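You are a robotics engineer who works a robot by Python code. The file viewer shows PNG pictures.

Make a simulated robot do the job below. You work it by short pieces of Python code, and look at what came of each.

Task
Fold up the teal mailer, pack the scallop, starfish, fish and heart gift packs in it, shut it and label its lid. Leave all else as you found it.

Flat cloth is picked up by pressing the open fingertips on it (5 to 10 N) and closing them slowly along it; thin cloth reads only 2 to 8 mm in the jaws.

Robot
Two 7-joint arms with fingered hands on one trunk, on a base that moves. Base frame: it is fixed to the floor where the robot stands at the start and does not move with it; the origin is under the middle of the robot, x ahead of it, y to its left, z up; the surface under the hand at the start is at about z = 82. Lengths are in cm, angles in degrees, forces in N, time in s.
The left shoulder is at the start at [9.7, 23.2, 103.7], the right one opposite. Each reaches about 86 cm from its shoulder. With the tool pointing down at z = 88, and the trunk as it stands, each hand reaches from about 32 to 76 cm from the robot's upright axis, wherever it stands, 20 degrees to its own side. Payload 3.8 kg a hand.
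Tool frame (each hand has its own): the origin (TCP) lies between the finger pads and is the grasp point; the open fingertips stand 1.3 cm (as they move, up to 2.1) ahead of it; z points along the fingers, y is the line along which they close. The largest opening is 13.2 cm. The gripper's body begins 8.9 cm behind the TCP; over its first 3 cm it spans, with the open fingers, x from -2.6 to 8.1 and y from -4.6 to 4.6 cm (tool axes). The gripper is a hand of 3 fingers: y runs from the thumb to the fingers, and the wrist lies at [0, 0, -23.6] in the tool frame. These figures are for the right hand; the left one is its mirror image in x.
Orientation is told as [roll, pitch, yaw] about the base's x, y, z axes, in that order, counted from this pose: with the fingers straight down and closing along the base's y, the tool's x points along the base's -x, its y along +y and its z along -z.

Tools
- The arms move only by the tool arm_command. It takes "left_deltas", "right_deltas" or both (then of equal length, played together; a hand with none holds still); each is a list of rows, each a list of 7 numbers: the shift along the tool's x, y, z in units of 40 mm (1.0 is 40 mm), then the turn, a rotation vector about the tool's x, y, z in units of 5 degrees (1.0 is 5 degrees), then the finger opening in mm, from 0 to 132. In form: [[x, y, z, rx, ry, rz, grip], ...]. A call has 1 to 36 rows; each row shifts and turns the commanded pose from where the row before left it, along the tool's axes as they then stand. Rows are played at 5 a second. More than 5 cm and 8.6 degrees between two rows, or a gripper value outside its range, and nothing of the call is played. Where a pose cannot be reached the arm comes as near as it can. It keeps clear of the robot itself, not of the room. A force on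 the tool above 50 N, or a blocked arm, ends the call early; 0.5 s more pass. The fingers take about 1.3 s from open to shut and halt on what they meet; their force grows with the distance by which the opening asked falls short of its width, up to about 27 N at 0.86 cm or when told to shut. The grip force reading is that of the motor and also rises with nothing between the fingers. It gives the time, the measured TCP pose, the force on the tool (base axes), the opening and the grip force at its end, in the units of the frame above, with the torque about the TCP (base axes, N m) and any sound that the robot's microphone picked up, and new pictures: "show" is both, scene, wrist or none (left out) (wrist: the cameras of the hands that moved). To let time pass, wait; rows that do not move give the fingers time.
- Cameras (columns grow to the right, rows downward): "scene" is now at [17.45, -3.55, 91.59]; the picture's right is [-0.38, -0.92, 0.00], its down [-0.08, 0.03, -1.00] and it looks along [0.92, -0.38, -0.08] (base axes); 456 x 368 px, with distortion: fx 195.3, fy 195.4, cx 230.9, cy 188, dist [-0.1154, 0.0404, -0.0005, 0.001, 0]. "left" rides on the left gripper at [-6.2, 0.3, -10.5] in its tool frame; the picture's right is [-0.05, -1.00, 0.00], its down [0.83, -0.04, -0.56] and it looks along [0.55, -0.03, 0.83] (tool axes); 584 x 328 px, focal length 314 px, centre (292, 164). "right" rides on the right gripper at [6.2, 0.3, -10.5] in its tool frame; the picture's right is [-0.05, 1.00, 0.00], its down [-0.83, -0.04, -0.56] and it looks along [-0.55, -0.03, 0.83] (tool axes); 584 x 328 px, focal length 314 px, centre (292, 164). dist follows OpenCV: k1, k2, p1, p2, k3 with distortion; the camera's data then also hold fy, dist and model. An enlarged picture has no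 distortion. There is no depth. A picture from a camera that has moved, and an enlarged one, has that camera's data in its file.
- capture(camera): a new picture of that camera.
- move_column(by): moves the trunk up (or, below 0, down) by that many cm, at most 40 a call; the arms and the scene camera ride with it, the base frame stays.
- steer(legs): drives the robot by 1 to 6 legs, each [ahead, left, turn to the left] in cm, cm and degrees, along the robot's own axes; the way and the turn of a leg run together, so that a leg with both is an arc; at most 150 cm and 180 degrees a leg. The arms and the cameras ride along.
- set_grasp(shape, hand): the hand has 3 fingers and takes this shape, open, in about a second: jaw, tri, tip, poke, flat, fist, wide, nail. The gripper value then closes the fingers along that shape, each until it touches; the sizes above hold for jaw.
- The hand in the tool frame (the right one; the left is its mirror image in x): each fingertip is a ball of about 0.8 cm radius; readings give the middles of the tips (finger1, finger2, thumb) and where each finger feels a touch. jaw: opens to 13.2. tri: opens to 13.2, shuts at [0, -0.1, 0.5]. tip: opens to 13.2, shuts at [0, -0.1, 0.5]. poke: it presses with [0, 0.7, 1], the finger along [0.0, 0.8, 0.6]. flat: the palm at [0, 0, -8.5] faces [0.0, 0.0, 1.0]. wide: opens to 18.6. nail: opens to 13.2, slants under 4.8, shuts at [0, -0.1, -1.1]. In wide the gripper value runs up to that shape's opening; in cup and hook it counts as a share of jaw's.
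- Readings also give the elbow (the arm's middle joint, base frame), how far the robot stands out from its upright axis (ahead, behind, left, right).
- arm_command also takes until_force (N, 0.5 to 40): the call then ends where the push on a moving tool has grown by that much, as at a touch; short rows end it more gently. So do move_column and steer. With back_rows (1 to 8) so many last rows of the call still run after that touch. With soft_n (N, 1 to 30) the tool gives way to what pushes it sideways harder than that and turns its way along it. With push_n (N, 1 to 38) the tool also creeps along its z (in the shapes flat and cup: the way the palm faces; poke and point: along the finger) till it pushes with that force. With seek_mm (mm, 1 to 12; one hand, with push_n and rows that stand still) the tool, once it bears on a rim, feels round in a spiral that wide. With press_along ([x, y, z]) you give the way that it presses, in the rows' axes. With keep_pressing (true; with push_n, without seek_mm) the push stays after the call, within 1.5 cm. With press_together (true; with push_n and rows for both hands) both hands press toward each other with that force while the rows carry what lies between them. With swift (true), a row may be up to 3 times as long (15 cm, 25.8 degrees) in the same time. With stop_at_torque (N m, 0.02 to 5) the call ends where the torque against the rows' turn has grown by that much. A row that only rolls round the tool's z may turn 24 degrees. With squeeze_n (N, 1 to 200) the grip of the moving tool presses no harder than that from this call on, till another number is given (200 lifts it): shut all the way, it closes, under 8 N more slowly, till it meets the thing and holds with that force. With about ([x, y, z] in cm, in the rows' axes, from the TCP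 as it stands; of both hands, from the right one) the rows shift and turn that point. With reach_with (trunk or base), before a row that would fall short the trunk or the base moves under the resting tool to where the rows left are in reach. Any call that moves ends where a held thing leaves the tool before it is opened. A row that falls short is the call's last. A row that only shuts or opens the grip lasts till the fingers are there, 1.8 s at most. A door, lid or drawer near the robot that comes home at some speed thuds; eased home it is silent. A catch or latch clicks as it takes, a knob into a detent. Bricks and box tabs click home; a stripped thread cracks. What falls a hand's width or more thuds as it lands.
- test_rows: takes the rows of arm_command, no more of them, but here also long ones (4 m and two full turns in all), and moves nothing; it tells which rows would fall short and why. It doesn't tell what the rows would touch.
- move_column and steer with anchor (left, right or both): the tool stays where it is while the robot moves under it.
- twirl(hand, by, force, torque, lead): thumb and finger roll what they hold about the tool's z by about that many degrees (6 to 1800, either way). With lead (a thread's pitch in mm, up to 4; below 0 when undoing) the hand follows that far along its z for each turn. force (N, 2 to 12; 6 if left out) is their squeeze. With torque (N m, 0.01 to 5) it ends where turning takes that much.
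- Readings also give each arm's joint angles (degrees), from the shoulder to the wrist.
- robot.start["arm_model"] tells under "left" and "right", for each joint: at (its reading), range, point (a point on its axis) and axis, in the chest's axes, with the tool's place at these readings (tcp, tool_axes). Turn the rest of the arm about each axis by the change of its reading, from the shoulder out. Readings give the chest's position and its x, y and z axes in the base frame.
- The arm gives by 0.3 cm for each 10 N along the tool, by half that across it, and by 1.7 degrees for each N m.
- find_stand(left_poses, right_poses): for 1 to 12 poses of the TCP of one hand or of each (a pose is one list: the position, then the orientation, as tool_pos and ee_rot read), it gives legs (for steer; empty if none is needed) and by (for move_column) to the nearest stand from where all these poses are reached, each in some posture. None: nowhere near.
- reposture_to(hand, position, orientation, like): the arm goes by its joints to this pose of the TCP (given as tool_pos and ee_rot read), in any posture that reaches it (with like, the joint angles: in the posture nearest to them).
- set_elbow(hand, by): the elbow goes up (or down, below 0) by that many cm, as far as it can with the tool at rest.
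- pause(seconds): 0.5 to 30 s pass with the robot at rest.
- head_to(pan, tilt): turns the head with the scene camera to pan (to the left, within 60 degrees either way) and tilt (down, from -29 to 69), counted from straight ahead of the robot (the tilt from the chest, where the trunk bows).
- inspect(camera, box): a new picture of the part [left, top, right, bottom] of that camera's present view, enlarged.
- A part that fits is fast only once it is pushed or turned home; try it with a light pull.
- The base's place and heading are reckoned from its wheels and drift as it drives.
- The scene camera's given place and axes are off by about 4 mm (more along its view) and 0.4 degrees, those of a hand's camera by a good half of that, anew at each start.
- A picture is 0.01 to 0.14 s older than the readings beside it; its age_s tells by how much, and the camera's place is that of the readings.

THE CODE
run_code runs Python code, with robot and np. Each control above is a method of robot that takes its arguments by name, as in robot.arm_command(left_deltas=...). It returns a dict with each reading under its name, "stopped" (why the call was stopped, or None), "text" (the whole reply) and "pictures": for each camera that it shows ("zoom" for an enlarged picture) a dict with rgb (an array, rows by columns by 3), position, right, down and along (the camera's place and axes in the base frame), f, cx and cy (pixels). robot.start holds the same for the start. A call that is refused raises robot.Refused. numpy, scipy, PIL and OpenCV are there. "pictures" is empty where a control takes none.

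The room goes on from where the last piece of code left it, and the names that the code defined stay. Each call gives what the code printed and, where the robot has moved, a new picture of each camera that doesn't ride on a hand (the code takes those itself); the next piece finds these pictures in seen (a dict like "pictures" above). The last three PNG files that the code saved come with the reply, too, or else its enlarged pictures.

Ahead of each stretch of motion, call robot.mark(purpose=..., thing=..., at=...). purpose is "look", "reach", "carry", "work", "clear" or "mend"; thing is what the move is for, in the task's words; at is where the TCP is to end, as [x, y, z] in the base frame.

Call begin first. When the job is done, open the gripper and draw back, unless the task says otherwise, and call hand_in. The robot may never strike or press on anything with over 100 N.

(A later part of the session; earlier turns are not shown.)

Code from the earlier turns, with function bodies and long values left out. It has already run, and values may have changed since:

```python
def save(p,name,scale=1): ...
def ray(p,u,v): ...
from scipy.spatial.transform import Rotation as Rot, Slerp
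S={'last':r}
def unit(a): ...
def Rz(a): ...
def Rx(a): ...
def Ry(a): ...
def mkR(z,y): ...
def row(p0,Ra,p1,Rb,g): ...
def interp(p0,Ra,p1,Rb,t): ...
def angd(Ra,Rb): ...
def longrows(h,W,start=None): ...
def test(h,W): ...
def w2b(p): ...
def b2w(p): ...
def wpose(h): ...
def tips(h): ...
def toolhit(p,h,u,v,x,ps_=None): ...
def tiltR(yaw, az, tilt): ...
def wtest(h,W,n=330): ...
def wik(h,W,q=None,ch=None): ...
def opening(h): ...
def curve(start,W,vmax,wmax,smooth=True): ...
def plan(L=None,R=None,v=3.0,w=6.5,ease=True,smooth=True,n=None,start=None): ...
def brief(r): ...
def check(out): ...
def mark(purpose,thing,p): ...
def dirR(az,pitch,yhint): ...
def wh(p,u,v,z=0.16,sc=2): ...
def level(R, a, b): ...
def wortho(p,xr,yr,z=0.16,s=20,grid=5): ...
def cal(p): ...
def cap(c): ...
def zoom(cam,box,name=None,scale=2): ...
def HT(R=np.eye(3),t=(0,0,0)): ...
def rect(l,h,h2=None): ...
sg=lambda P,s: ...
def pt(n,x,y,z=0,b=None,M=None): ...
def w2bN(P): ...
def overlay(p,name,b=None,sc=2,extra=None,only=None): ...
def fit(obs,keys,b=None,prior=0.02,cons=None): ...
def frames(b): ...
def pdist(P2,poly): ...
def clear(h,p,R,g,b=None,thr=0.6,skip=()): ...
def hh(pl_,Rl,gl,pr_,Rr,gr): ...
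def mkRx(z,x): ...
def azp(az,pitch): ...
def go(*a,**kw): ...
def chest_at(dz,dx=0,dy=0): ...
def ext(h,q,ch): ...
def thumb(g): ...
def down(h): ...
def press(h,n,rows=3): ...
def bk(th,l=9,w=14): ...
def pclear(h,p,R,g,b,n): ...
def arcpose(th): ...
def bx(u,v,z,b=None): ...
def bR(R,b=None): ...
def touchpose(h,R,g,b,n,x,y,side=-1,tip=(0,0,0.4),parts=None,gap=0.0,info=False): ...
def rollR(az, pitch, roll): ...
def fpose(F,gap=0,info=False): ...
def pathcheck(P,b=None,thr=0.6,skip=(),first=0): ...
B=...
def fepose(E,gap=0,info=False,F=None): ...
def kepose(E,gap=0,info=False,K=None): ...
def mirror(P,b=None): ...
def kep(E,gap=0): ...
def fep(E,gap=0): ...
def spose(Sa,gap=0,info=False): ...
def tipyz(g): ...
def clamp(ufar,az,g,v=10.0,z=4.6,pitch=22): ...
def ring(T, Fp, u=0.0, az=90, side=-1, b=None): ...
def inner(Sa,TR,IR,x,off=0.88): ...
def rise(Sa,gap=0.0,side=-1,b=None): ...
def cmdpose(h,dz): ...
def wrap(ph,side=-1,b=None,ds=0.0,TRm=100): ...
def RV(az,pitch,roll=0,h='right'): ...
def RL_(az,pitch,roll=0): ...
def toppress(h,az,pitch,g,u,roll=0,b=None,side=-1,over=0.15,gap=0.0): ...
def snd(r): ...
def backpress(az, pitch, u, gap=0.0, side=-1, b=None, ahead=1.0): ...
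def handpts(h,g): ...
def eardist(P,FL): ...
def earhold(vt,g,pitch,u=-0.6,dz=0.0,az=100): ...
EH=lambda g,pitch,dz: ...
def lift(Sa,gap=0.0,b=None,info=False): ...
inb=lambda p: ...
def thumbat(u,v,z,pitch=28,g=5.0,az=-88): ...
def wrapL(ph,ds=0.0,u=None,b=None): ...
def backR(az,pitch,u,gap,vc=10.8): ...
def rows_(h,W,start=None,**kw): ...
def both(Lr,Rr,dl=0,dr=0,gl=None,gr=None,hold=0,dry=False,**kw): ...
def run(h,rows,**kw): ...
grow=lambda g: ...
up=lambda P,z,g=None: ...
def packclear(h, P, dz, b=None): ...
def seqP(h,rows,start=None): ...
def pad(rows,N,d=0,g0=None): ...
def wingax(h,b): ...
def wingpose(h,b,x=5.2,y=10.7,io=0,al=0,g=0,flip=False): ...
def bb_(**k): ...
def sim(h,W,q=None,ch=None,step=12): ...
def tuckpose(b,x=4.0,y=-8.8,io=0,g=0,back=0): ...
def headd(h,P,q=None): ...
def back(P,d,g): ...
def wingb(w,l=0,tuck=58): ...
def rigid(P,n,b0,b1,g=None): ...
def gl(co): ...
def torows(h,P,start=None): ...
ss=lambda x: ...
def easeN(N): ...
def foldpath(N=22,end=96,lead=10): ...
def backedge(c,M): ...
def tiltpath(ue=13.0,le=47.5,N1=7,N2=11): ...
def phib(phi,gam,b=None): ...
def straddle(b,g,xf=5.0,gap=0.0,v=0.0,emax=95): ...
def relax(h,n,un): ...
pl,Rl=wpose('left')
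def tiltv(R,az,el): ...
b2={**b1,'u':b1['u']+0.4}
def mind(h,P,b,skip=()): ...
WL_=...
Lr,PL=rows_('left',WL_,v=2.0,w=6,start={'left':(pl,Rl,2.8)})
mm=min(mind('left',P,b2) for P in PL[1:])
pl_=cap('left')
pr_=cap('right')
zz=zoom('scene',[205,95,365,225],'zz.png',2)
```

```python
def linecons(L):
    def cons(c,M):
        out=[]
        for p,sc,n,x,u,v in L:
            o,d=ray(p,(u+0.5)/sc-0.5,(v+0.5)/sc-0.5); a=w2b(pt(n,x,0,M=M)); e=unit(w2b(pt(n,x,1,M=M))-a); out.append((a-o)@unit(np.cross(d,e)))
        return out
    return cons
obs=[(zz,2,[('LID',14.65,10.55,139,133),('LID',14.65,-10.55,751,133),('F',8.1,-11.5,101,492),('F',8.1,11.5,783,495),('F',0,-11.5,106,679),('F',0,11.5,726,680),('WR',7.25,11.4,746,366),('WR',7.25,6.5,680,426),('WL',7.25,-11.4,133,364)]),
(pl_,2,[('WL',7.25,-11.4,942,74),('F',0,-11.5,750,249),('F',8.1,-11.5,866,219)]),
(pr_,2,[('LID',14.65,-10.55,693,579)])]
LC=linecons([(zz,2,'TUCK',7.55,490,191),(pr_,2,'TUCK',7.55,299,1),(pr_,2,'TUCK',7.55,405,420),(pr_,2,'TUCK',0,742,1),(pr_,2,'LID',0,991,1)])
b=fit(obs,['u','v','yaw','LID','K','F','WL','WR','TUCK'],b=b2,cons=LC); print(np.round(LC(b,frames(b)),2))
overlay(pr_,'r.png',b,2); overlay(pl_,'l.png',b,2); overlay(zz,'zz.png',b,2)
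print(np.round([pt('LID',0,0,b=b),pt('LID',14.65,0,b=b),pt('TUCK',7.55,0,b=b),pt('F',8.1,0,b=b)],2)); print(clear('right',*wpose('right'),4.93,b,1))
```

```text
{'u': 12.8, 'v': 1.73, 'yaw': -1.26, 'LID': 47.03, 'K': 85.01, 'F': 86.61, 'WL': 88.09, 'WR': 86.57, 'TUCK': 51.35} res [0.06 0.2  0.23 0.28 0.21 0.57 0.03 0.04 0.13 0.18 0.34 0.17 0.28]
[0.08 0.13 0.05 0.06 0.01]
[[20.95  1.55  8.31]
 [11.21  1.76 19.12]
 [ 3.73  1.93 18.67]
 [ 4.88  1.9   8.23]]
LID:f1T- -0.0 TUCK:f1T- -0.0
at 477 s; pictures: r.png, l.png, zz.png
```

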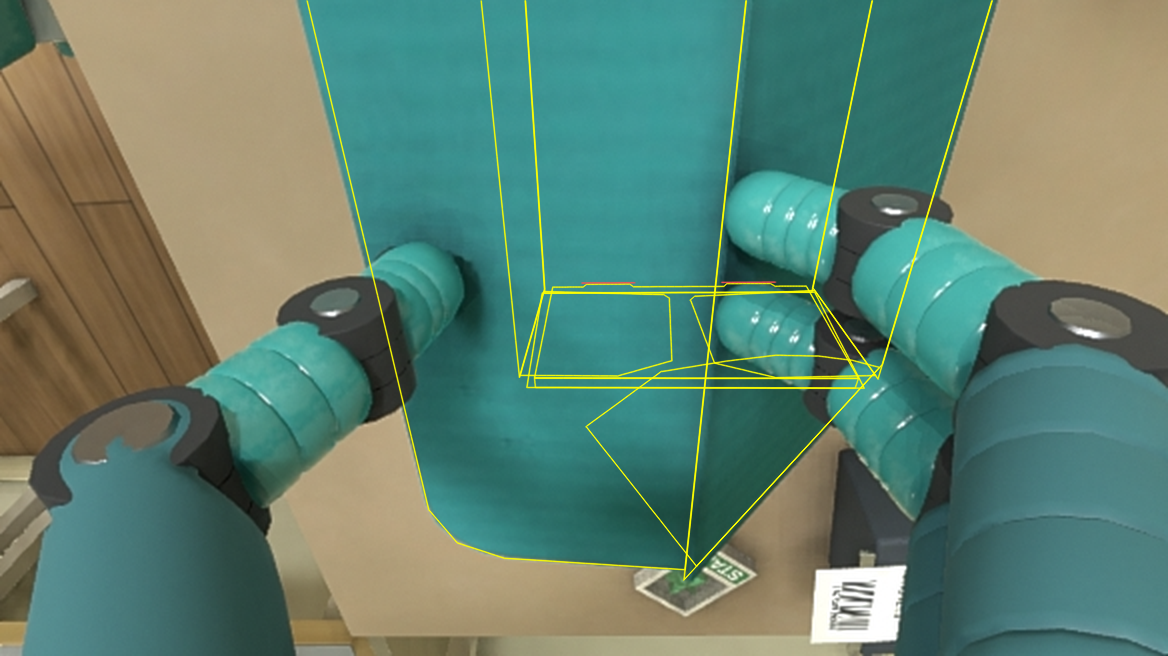

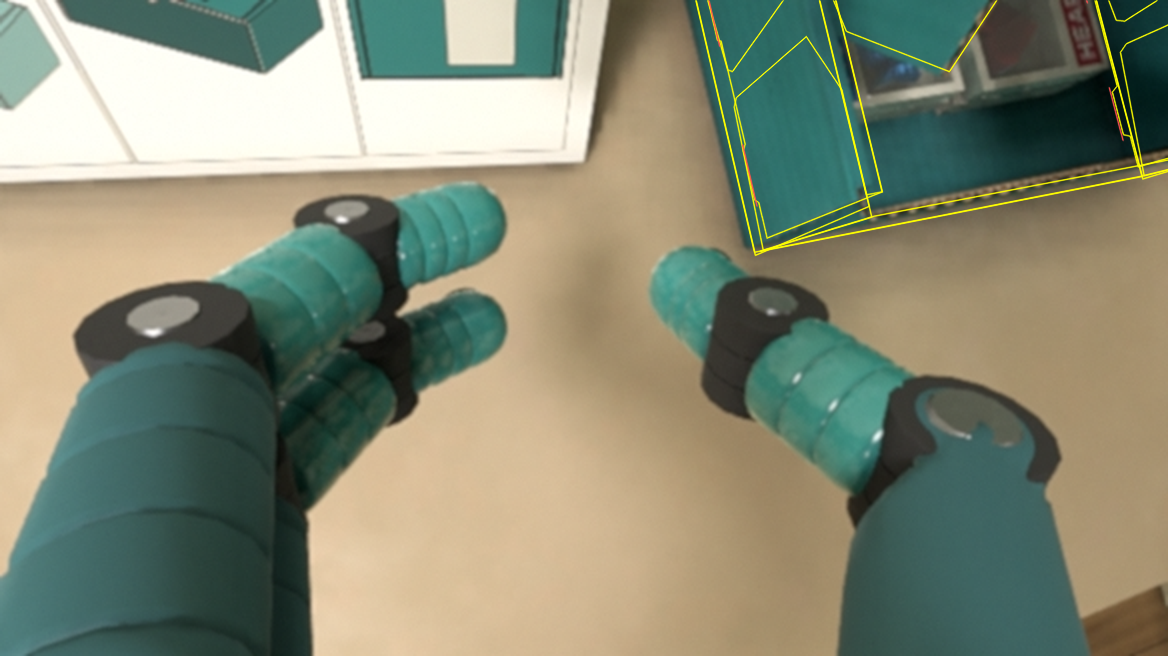

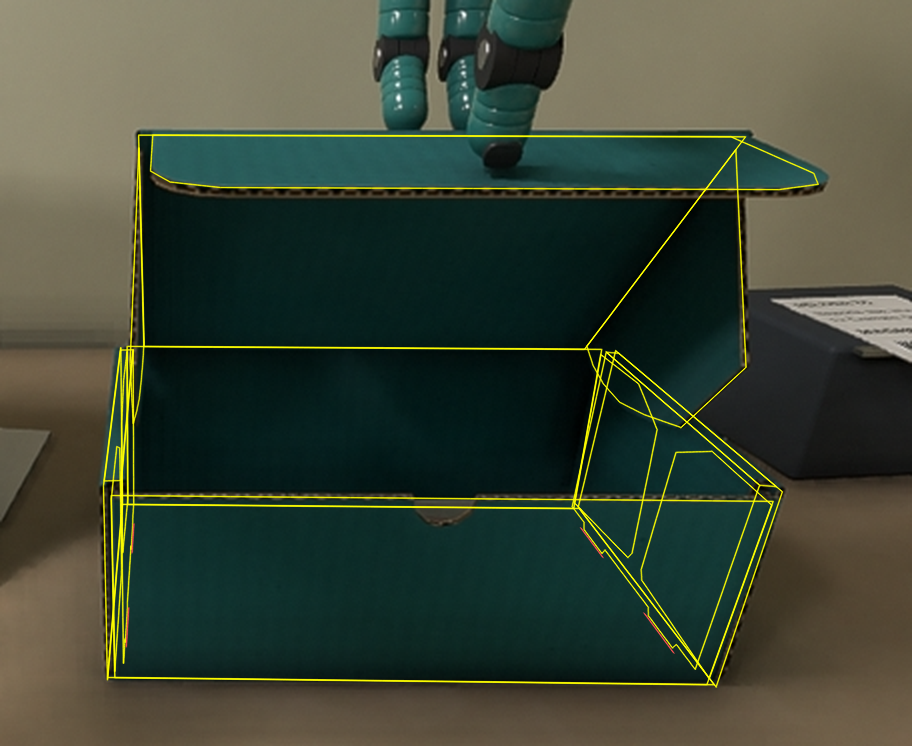

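```python
B.update(b); Bp={**B,'K':87.0,'yaw':-0.8}
PATH=[(47,62,5.3),(46,73,5.6),(44,85,6.0),(40.5,97,6.5),(35,107,6.9)]
W=[]
for i,(phi,gam,g) in enumerate(PATH):
    bq=phib(phi,gam,{**Bp,'K':85+2*min(1,i/2)}); P,inf=straddle(bq,g,emax=91); W.append(P)
    print(phi,gam,np.round(P[0],1),inf,'tip',np.round(pt('TUCK',7.55,0,b=bq)-pt('F',8.1,0,b=bq),1)[[0,2]])
mark('work','teal mailer (tuck flap)',W[-1][0])
r=go(R=W,v=0.9,w=3,hold=1,until_force=12); snd(r); print(r.get('right_touch'))
pl_=cap('left'); overlay(pl_,'l.png',bq,2); pr_=cap('right'); overlay(pr_,'r.png',bq,2)
zz=zoom('scene',[205,95,365,225],'zz.png',2); overlay(zz,'zz.png',bq,2)
```

```text
47 62 [ 9.5  1.8 18.9] (12.7, 93) tip [-1.1  8.8]
46 73 [ 9.5  1.8 17.9] (12.0, 89) tip [-0.8  7.2]
44 85 [ 9.7  1.8 16.6] (10.8, 86) tip [-0.3  5.3]
40.5 97 [10.2  1.8 15. ] (9.2, 84) tip [0.6 3.3]
35 107 [10.6  1.8 13.3] (7.7, 82) tip [1.6 1.3]
t=481.2 stopped=None
 L p=[4.03, 25.03, 14.79] z=[0.57, -0.3, -0.77] y=[0.28, 0.95, -0.16] F=[0.3, -0.1, -0.5] open=2.79 gf=0.0
 R p=[10.55, 1.99, 13.45] z=[0.14, -0.0, -0.99] y=[0.99, -0.01, 0.14] F=[-1.6, 0.2, 5.3] open=6.82 gf=1.5
  right_touch: [[1.15, 3.6, 0.97], [-1.11, 3.62, 1.01], [0.02, -3.98, 0.84]]
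  right joints allow a turn about the tool's z of: [130.0, -220.0]
[[1.15, 3.6, 0.97], [-1.11, 3.62, 1.01], [0.02, -3.98, 0.84]]
at 481 s; pictures: scene, l.png, r.png, zz.png
```

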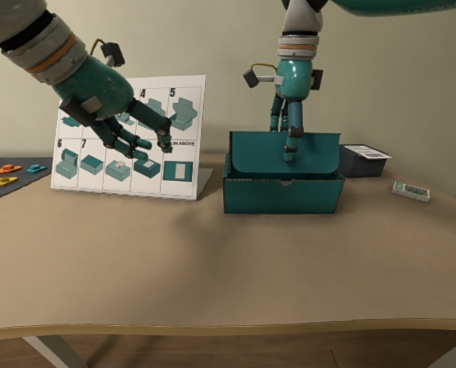

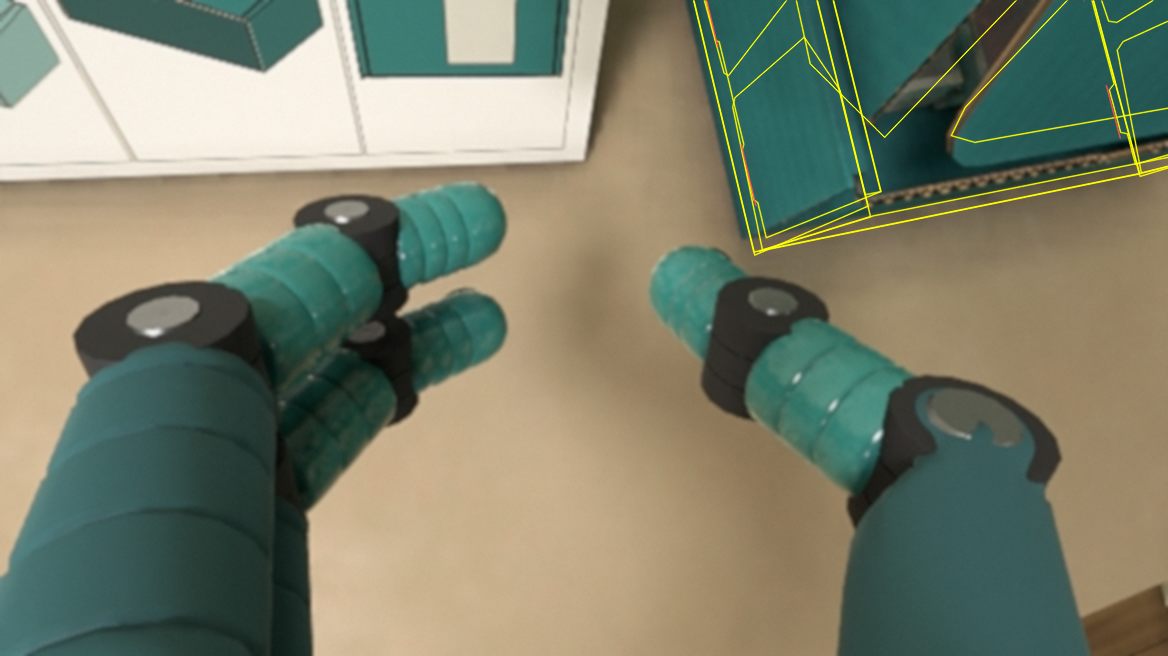

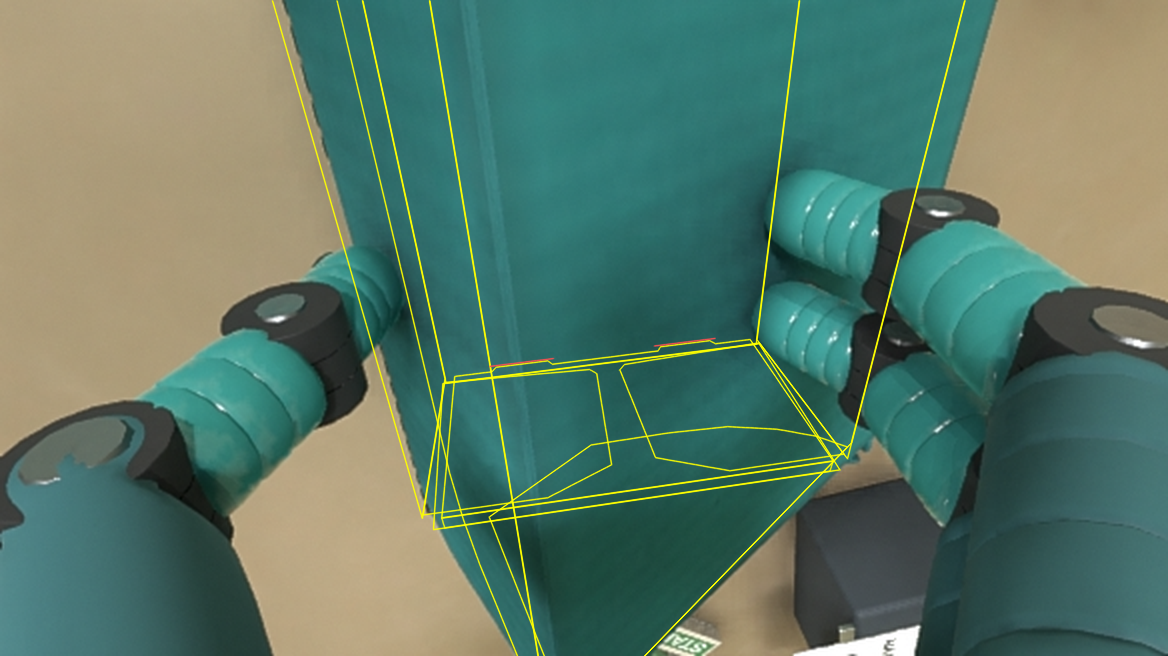

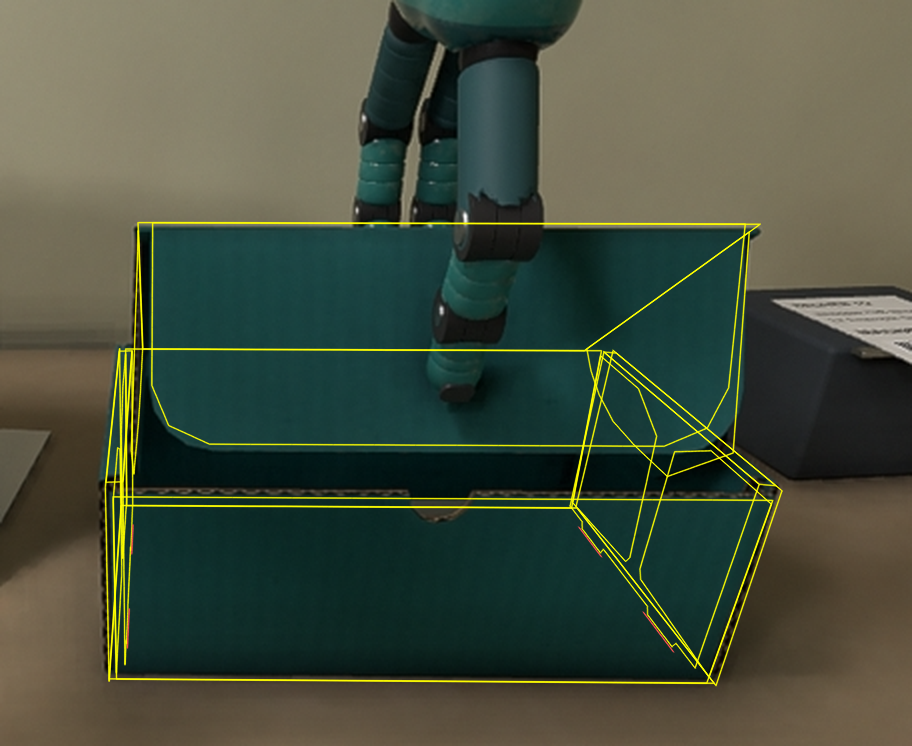

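```python
obs=[(zz,2,[('LID',14.65,10.55,136,228),('LID',14.65,-10.55,759,232),('F',8.1,-11.5,99,487),('F',8.1,11.5,779,493)]),
(pl_,2,[('WL',7.25,-11.4,876,124),('F',0,-11.5,746,238),('F',8.1,-11.5,866,206)])]
LC=linecons([(zz,2,'TUCK',7.55,450,450),(pl_,2,'TUCK',7.55,985,163),(pl_,2,'TUCK',7.55,1100,140),(pl_,2,'F',8.1,1160,150),(pr_,2,'F',8.1,290,1),(pr_,2,'F',8.1,403,440),(pr_,2,'TUCK',0,471,1),(pr_,2,'TUCK',0,545,640),(pr_,2,'LID',0,992,1)])
b=fit(obs,['u','v','yaw','LID','K','F','TUCK'],b=bq,cons=LC); print(np.round(LC(b,frames(b)),2))
for v_ in (8,0,-8): print(np.round(pt('TUCK',7.55,v_,b=b)-pt('F',8.1,-v_,b=b),2))
print(np.round([pt('LID',0,0,b=b),pt('LID',14.65,0,b=b),pt('F',8.1,0,b=b)],2), 180-b['K']-b['LID'])
T=tips('right'); M=frames(b)
print([np.round((np.linalg.inv(M[n])@np.r_[t,1])[:3],2) for n,t in zip(('LID','LID','TUCK'),T)])
zl=zoom('left',[400,0,584,125],'zl.png',2); overlay(zl,'zl2.png',b,2)
```

```text
{'u': 13.27, 'v': 1.69, 'yaw': -1.8, 'LID': 59.26, 'K': 87.05, 'F': 85.2, 'TUCK': 96.3} res [0.02 0.13 0.28 0.31 0.15 0.22 0.13]
[ 0.02  0.07 -0.07  0.07 -0.01 -0.03 -0.03 -0.02 -0.16]
[ 0.43 -0.01  1.53]
[ 0.43 -0.01  1.53]
[ 0.43 -0.01  1.53]
[[21.13  1.45  8.33]
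 [ 9.03  1.83 16.4 ]
 [ 5.15  1.95  8.22]] 33.68660052153232
[array([ 8.35,  1.45, -0.66]), array([ 8.35, -0.9 , -0.7 ]), array([ 4.88,  0.15, -0.75])]
at 481 s; pictures: zl.png, zl2.png
```

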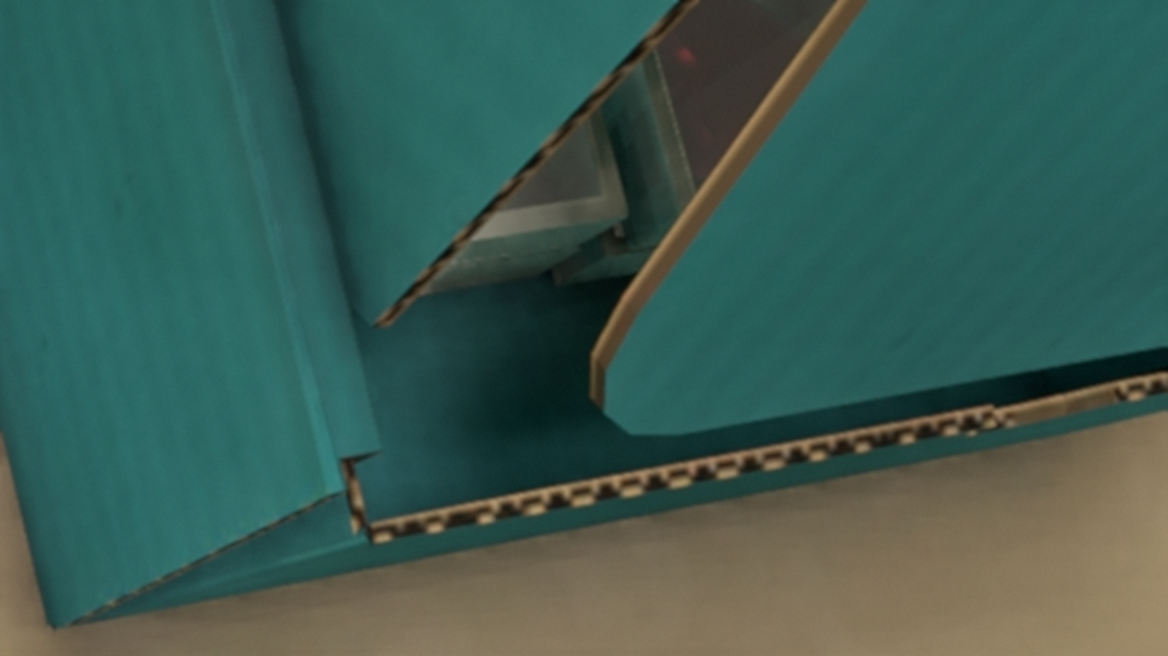

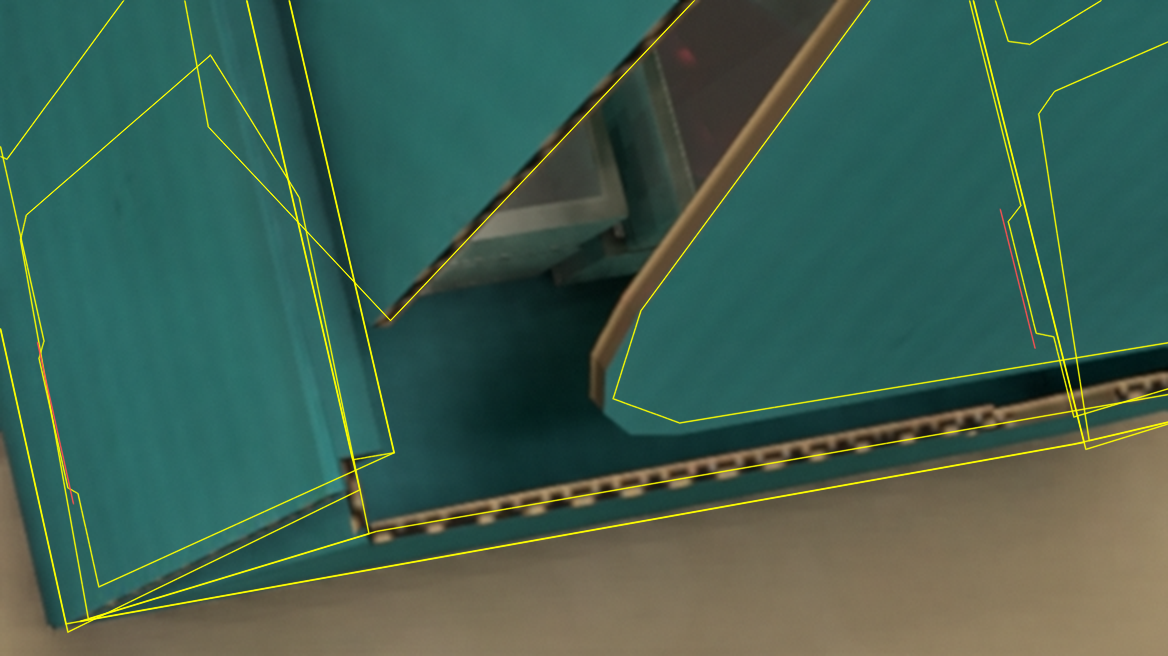

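```python
B.update(b)
pr,Rr_=wpose('right'); T=tips('right'); Mi={n:np.linalg.inv(frames(B)[n]) for n in ('LID','TUCK')}
cf=(Mi['LID']@np.r_[(T[0]+T[1])/2,1])[:3]; ct=(Mi['TUCK']@np.r_[T[2],1])[:3]
def strad2(b,dxf=0):
    M=frames(b); Cf=pt('LID',*cf,M=M); Ct=pt('TUCK',ct[0]+dxf,ct[1],ct[2],M=M); d=Cf-Ct
    return (Cf+Ct)/2,np.degrees(np.arctan2(d[2],np.linalg.norm(d[:2]))),np.linalg.norm(d)
m0,e0,c0=strad2(B); g0=S['g']['right']
def pose2(b,dxf=0):
    m,e,c=strad2(b,dxf); Q=Rot.from_rotvec(-np.radians(e-e0)*bR(np.array([0,1.,0]))).as_matrix()
    return (m+Q@(pr-m0),Q@Rr_,g0+c-c0)
st=[(33.5,103,0),(33,108,0),(28,108,0),(23,107,-0.2)]
W=[pose2(phib(a,c_),dx) for a,c_,dx in st]
for (a,c_,dx),P in zip(st,W):
    bq=phib(a,c_); print(a,c_,np.round(P[0],2),round(P[2],2),np.round(P[1][:,2],2),'tip',np.round(pt('TUCK',7.55,0,b=bq)-pt('F',8.1,0,b=bq),1)[[0,2]],clear('right',*P,bq,1))
mark('work','teal mailer (tuck flap into the box)',W[-1][0])
Rr,PR=rows_('right',W[:2],n=3,ease=False); Rr2,PR2=rows_('right',W[2:],n=5,start={'right':W[1]})
r=run('right',Rr+grow(W[1][2])+Rr2,until_force=10); snd(r); print(r.get('right_touch'))
pl_=cap('left'); zl=zoom('left',[400,0,584,125]); overlay(zl,'l.png',bq,2); pr_=cap('right'); overlay(pr_,'r.png',bq,2)
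zz=zoom('scene',[205,95,365,225],'zz.png',2)
```

```text
33.5 103 [10.75  1.98 13.27] 6.47 [ 0.19 -0.   -0.98] tip [1.2 1.1] LID:f1T- 0.0 TUCK:thT- -0.3
33 108 [10.88  1.98 13.09] 6.13 [ 0.23 -0.   -0.97] tip [1.8 0.8] LID:f1T- 0.0 TUCK:thT- -0.3
28 108 [10.51  1.99 12.17] 6.13 [ 0.31 -0.01 -0.95] tip [ 1.8 -0.4] LID:f1T- 0.0 TUCK:thT- -0.3
23 107 [10.19  2.   11.34] 6.11 [ 0.37 -0.01 -0.93] tip [ 1.8 -1.7] LID:f1T- 0.0 TUCK:thT- -0.3
t=483.5 stopped=None
 L p=[4.03, 25.03, 14.82] z=[0.57, -0.3, -0.77] y=[0.28, 0.95, -0.16] F=[0.3, 0.3, 0.0] open=2.79 gf=0.0
 R p=[10.26, 1.89, 11.45] z=[0.37, -0.01, -0.93] y=[0.93, -0.01, 0.37] F=[-2.0, -1.3, 4.1] open=6.21 gf=5.6
  right_touch: [[1.29, 3.37, 0.92], [-1.12, 3.26, 0.9], [0.06, -3.56, 0.82]]
  right joints allow a turn about the tool's z of: [170.0, -240.0]
[[1.29, 3.37, 0.92], [-1.12, 3.26, 0.9], [0.06, -3.56, 0.82]]
at 483 s; pictures: scene, l.png, r.png, zz.png
```

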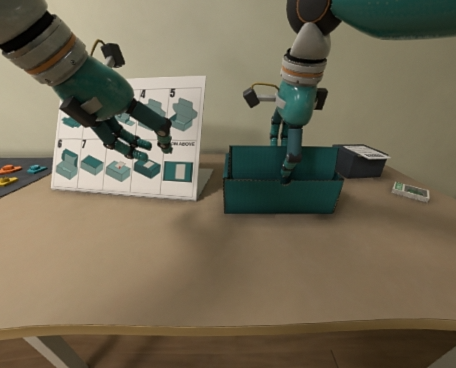

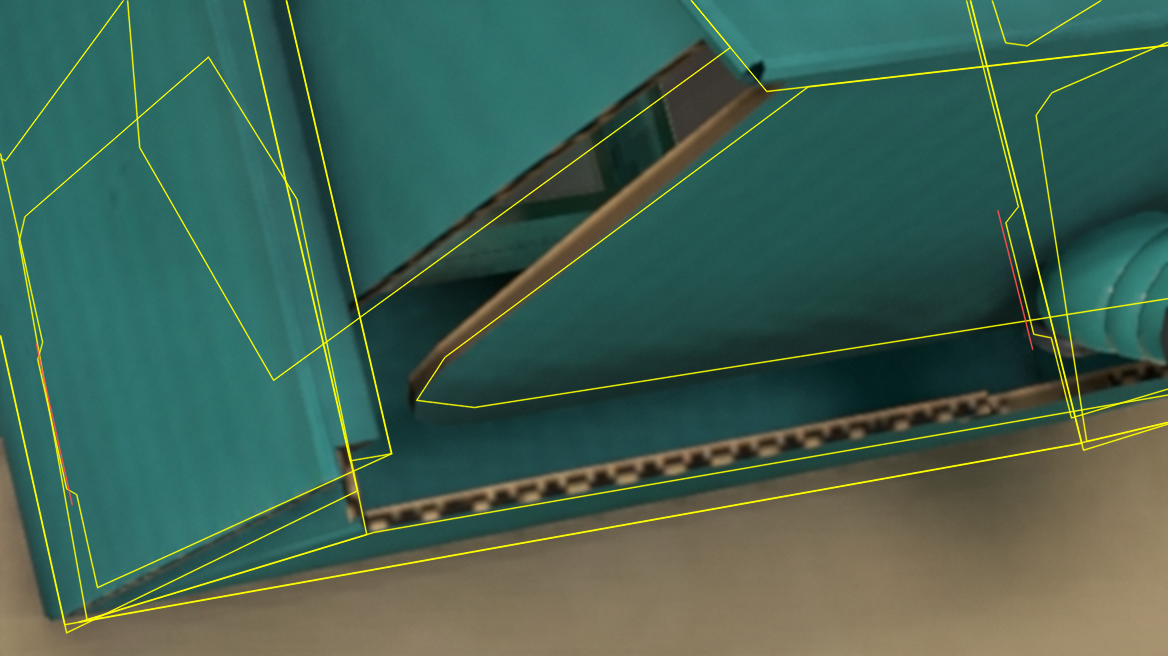

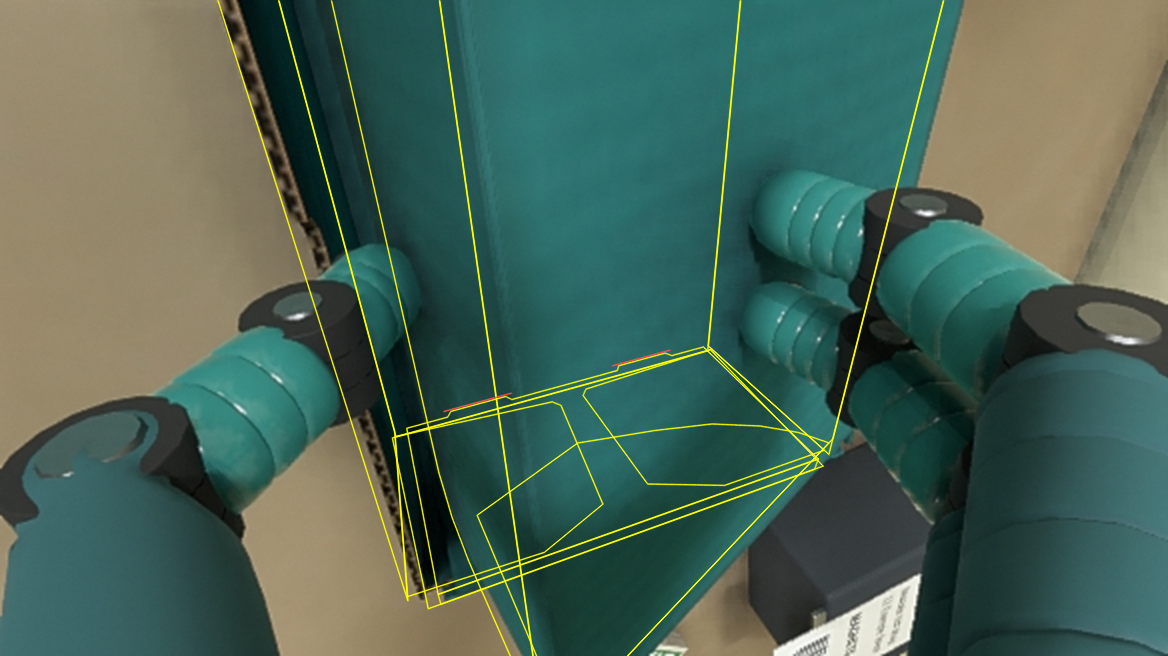

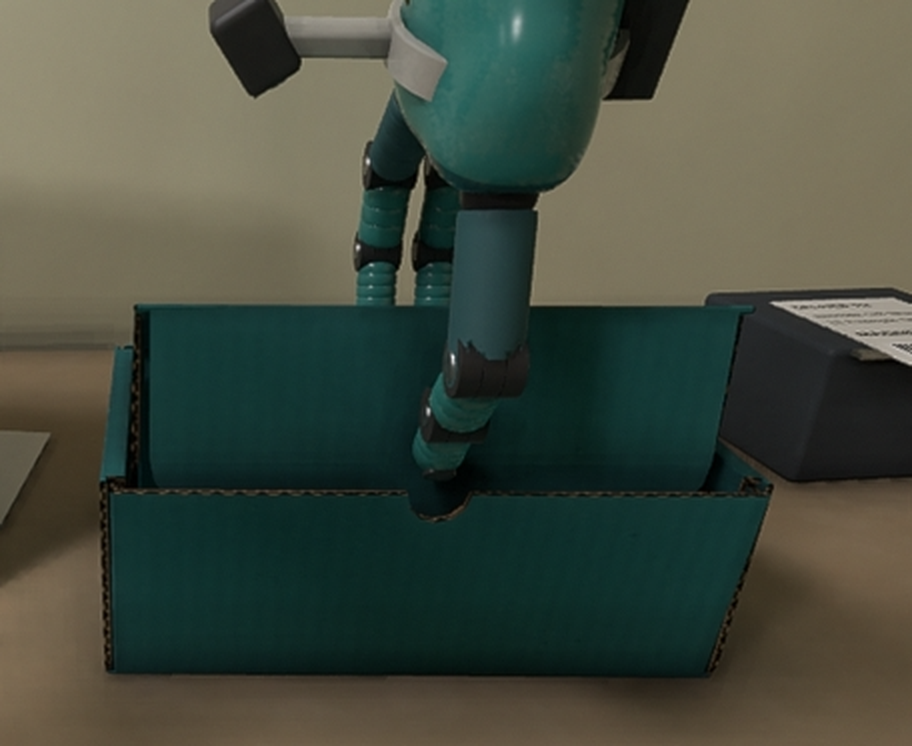

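```python
obs=[(zz,2,[('LID',14.65,10.55,136,307),('LID',14.65,-10.55,754,309),('F',8.1,-11.5,100,485),('F',8.1,11.5,774,491)]),
(zl,2,[('F',0,-11.5,50,618),('F',8.1,-11.5,368,522),('LID',14.65,10.55,745,75)])]
LC=linecons([(zl,2,'TUCK',7.55,500,418),(zl,2,'F',8.1,900,417),(pr_,2,'F',8.1,230,1),(pr_,2,'F',8.1,412,560),(pr_,2,'TUCK',0,462,1),(pr_,2,'TUCK',0,540,600),(pr_,2,'LID',0,960,1)])
b=fit(obs,['u','v','yaw','LID','K','F','TUCK'],b=bq,cons=LC); B.update(b); phi0=180-B['K']-B['LID']; print(phi0,np.round(pt('TUCK',7.55,0)-pt('F',8.1,0),2))
pr,Rr_=wpose('right'); T=tips('right'); cf=(np.linalg.inv(frames(B)['LID'])@np.r_[(T[0]+T[1])/2,1])[:3]; print(cf)
def fing(phi,el,g,dy=0):
    R=bR(RV(0,el)); C=pt('LID',cf[0]+dy,cf[1],cf[2],b=phib(phi,88)); return (C-R@np.array([0,g/2+0.85,0.48]),R,g)
Wa=[fing(phi0-1.5,73,7.0,0.2),fing(phi0-4.5,81,8.8,0.4)]
Wb=[fing(10,81,8.8,0.4),fing(0,81,8.8,0.4),fing(-5,81,8.8,0.4)]
Ra,Pa=rows_('right',Wa,n=4,ease=False); Rb,Pb=rows_('right',Wb,n=8,ease=False,start={'right':Wa[-1]})
gs=[S['g']['right']*10]+[x[6] for x in Ra+Rb]
rows=[x[:6]+[g_] for x,g_ in zip(Ra+Rb,gs)]
for P in seqP('right',rows): print(np.round(P[0],1),round(P[2],1),clear('right',*P,phib(0,88),1.5,('LID','TUCK')))
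print(check({'right_deltas':rows})[1][:60])
```

```text
{'u': 13.48, 'v': 1.75, 'yaw': -1.51, 'LID': 70.51, 'K': 86.51, 'F': 85.86, 'TUCK': 103.29} res [0.06 0.23 0.28 0.35 0.32 0.14 0.1 ]
22.987827171280088 [ 1.32 -0.03 -1.6 ]
[ 8.55025443  0.13284134 -0.82706216]
[ 9.7  2.  11.5] 6.1 F:thT+ 0.8
[ 9.1  2.  11.5] 6.7 F:thT- 0.8
[ 8.5  2.  11.5] 7.3 F:thT- 1.4
[ 8.   2.  11.6] 8.1 
[ 7.8  2.  11.2] 8.8 
[ 7.7  2.  10.7] 8.8 
[ 7.6  2.  10.3] 8.8 
[7.4 2.  9.8] 8.8 
[7.4 2.  9.4] 8.8 
[7.3 2.  8.9] 8.8 
[7.3 2.  8.5] 8.8 
[7.2 2.  8. ] 8.8 
every row is in reach
right fingertips at the last pose, as
at 483 s; pictures: scene
```

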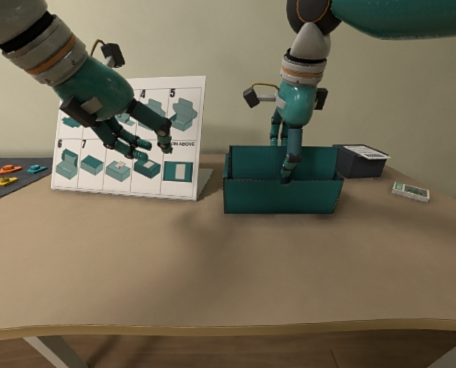

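```python
mark('work','teal mailer (shut the lid)',Wb[-1][0])
r=run('right',rows,until_force=9); snd(r); print(r.get('right_touch'))
bq=phib(0,86)
pl_=cap('left'); zl=zoom('left',[330,0,584,140]); overlay(zl,'l.png',bq,2); pr_=cap('right'); overlay(pr_,'r.png',bq,2)
zz=zoom('scene',[205,95,365,225],'zz.png',2)
```

```text
t=486.8 stopped=stopped in row 12 (right hand): the force on the tool changed by as much as was asked; the commanded pose now lies on the row's line, as far along as the tool got
 L p=[4.05, 25.05, 14.8] z=[0.57, -0.3, -0.77] y=[0.28, 0.95, -0.16] F=[-1.3, 0.0, -0.5] open=2.79 gf=0.2
 R p=[7.56, 1.96, 8.78] z=[0.17, -0.01, -0.99] y=[0.98, -0.03, 0.17] F=[0.7, 0.9, 4.1] open=8.67 gf=0.0
  right_touch: [[1.08, 5.2, 1.45], [-1.18, 5.16, 1.38], None]
  right joints allow a turn about the tool's z of: [130.0, -230.0]
  stopped in row 12 (right hand): the force on the tool changed by as much as was asked; the commanded pose now lies on the row's line, as far along as the tool got
[[1.08, 5.2, 1.45], [-1.18, 5.16, 1.38], None]
at 487 s; pictures: scene, l.png, r.png, zz.png
```

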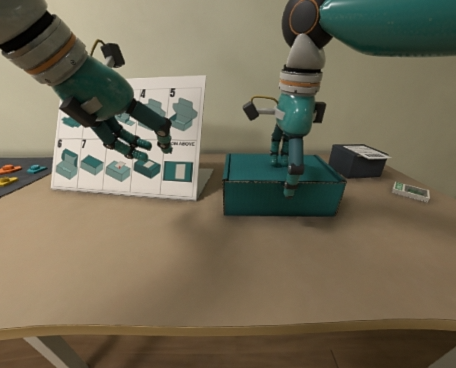

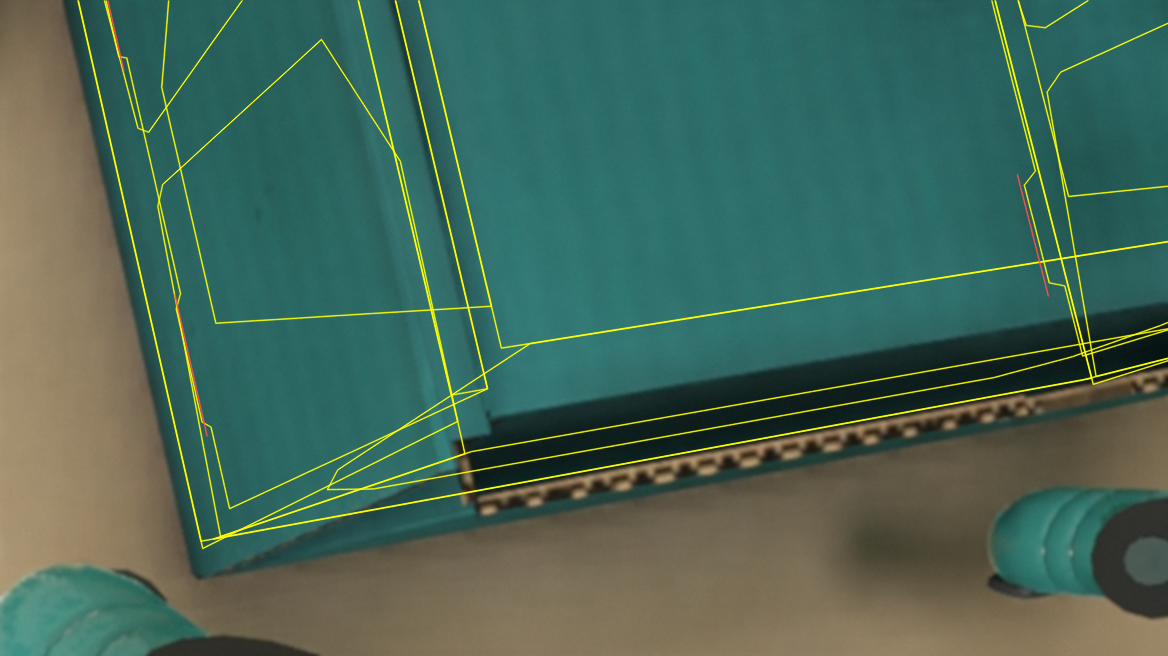

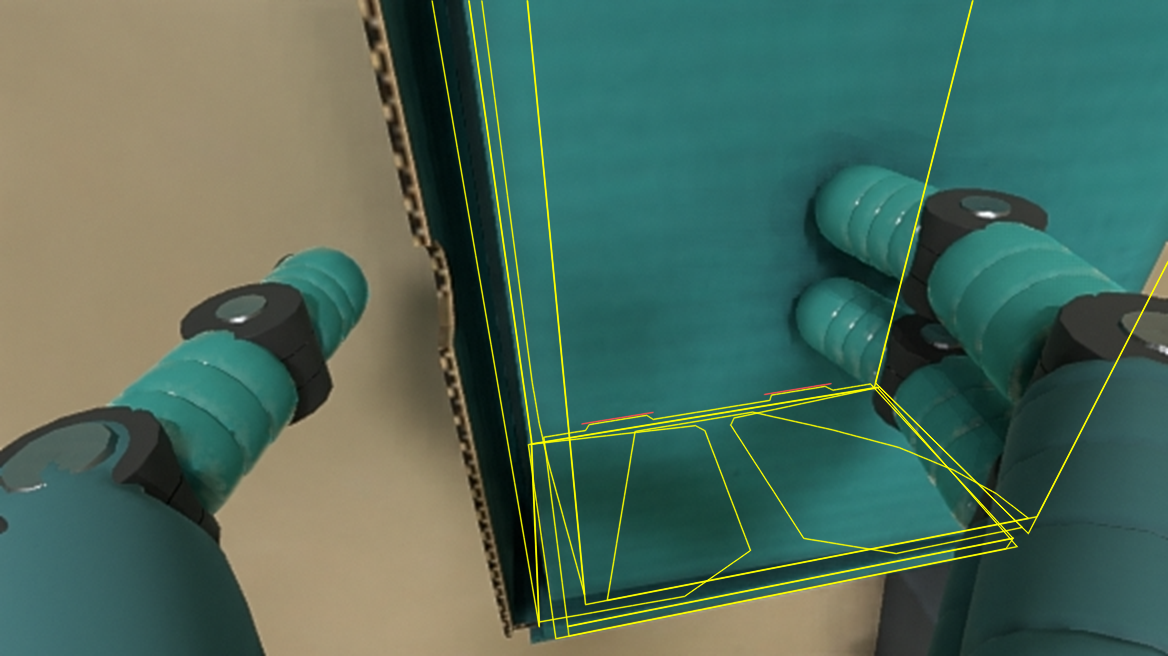

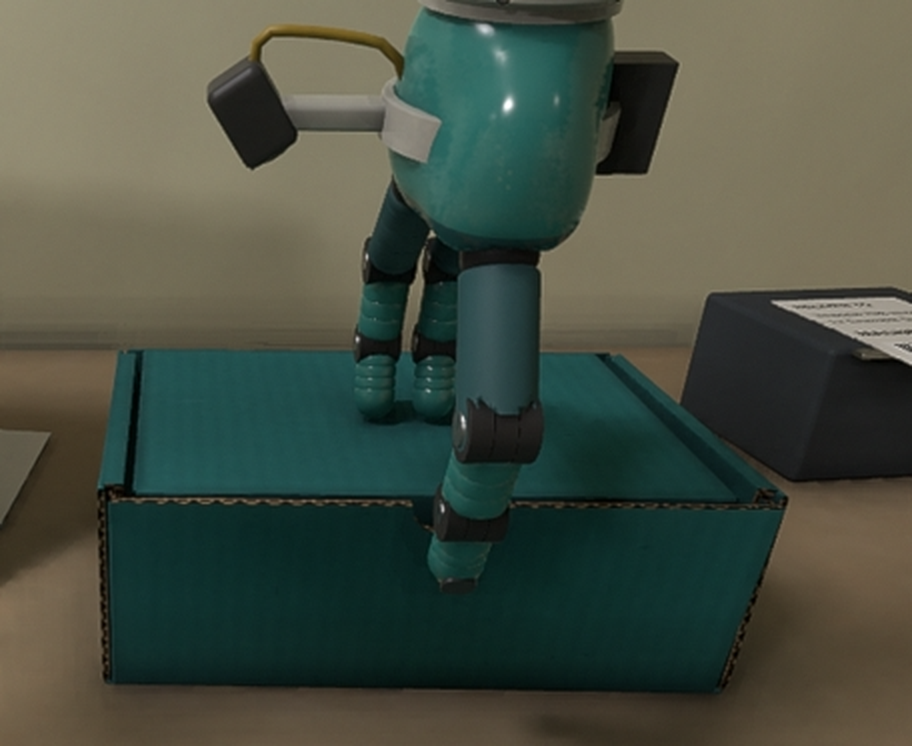

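```python
zs2=zoom('scene',[152,148,204,192],'zs2.png',2)
zd=zoom('scene',[335,128,400,182],'zd.png',2)
```

```text
at 487 s; pictures: zs2.png, zd.png
```

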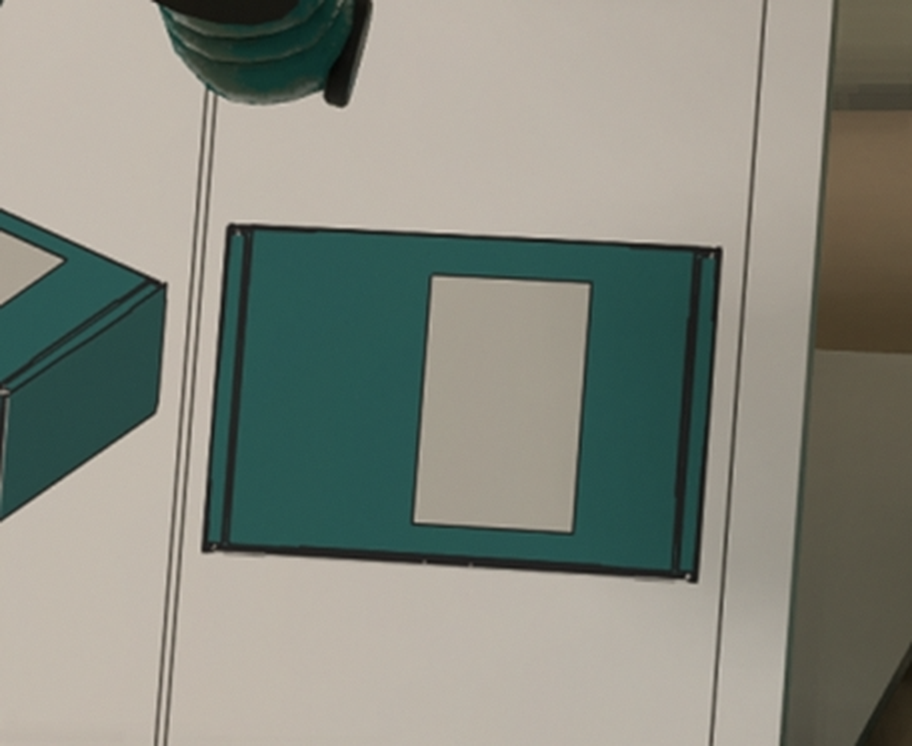

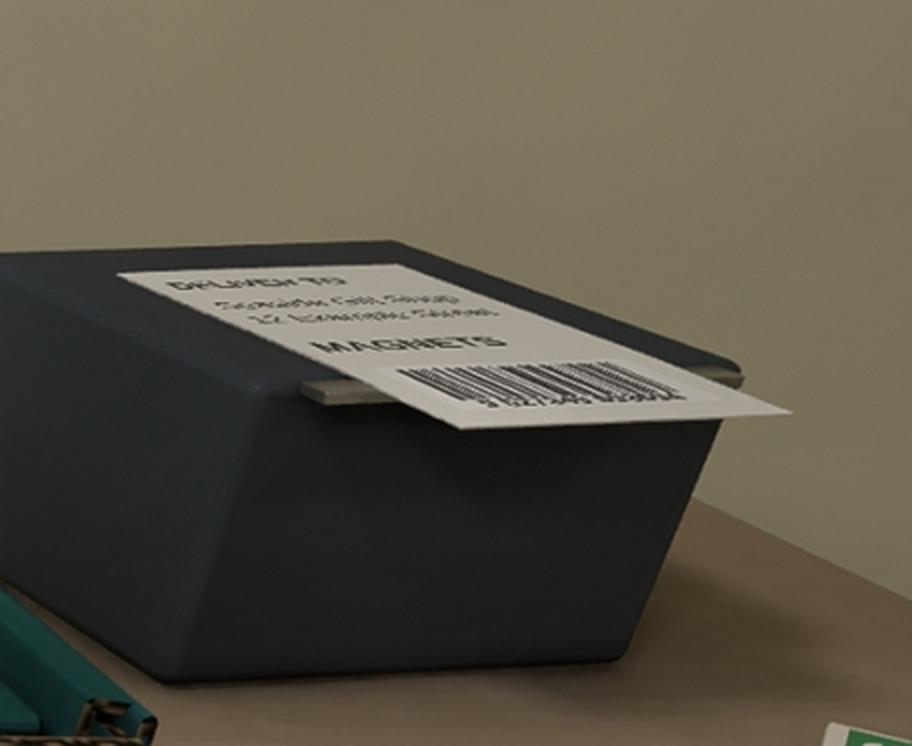

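```python
import cv2
src=np.float32([(230,225),(721,248),(696,581),(204,551)]); dst=np.float32([(-11.75,7.6),(11.75,7.6),(11.75,-7.6),(-11.75,-7.6)])
Hh=cv2.getPerspectiveTransform(src,dst); lab=cv2.perspectiveTransform(np.float32([[(431,274),(592,282),(574,534),(413,523)]]),Hh)[0]; print(np.round(lab,2),lab.mean(0))
for z in (7.9,8.05,8.2):
    c=np.array([wh(zd,*q,z=z) for q in [(461,429),(793,412),(402,264),(117,273)]]); print(z,c[:,:2].tolist(),np.round([np.linalg.norm(c[i]-c[(i+1)%4]) for i in range(4)],2),np.round(np.degrees(np.arctan2(*(c[3]-c[0])[1::-1])),1),np.round(np.degrees(np.arctan2(*(c[2]-c[1])[1::-1])),1))
print('lip',wh(zd,326,391,z=8.0),wh(zd,743,377,z=8.0),'foot',wh(zd,170,683,z=0),wh(zd,622,659,z=0))
obs=[(zz,2,[('F',8.1,-11.5,98,498),('F',8.1,11.5,788,506),('F',0,-11.5,104,683),('F',0,11.5,726,692),('LID',0,10.55,141,352),('LID',0,-10.55,600,355)]),
(zl,2,[('F',0,-11.5,198,577),('F',8.1,-11.5,478,510),('LID',14.65,10.55,492,418)]),(pr_,2,[('F',8.1,11.4,508,634),('LID',14.65,-10.55,548,608)])]
LC=linecons([(zl,2,'F',8.1,900,432),(pr_,2,'F',8.1,369,1),(pr_,2,'TUCK',0,470,1)])
b=fit(obs,['u','v','yaw','LID','K','F'],b=bq,cons=LC); print(180-b['K']-b['LID'],np.round([pt('LID',0,0,b=b),pt('LID',14.65,0,b=b),pt('F',8.1,0,b=b)],2)); print(tips('right'))
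```

```text
[[-1.86  5.77]
 [ 5.81  5.76]
 [ 5.87 -5.8 ]
 [-1.8  -5.73]] [2.0067127e+00 1.7430782e-03]
7.9 [[19.15, -24.2], [20.19, -31.82], [31.47, -30.82], [30.67, -23.25]] [ 7.69 11.32  7.61 11.56] 4.7 5.1
8.05 [[18.72, -23.87], [19.75, -31.42], [30.92, -30.42], [30.13, -22.93]] [ 7.62 11.21  7.53 11.45] 4.7 5.1
8.2 [[18.29, -23.53], [19.32, -31.01], [30.38, -30.03], [29.6, -22.6]] [ 7.55 11.1   7.47 11.35] 4.7 5.1
lip [ 21.27 -22.69   8.  ] [ 22.2  -32.26   8.  ] foot [ 23.7  -23.06   0.  ] [ 25.03 -34.75   0.  ]
{'u': 12.46, 'v': 1.72, 'yaw': -2.24, 'LID': 94.37, 'K': 86.58, 'F': 86.5} res [0.21 0.28 0.18 0.47 0.29 0.33 0.35 0.11 0.17 0.16 0.15]
-0.9497257641739338 [[20.39  1.41  8.33]
 [ 5.86  1.98  8.09]
 [ 4.53  2.03  8.23]]
[[12.63507969  3.00165495  9.0502992 ]
 [12.39763357  0.67767621  9.14272295]
 [ 2.43841619  2.10375646  7.38779149]]
at 487 s; pictures: none, as the robot has not moved
```

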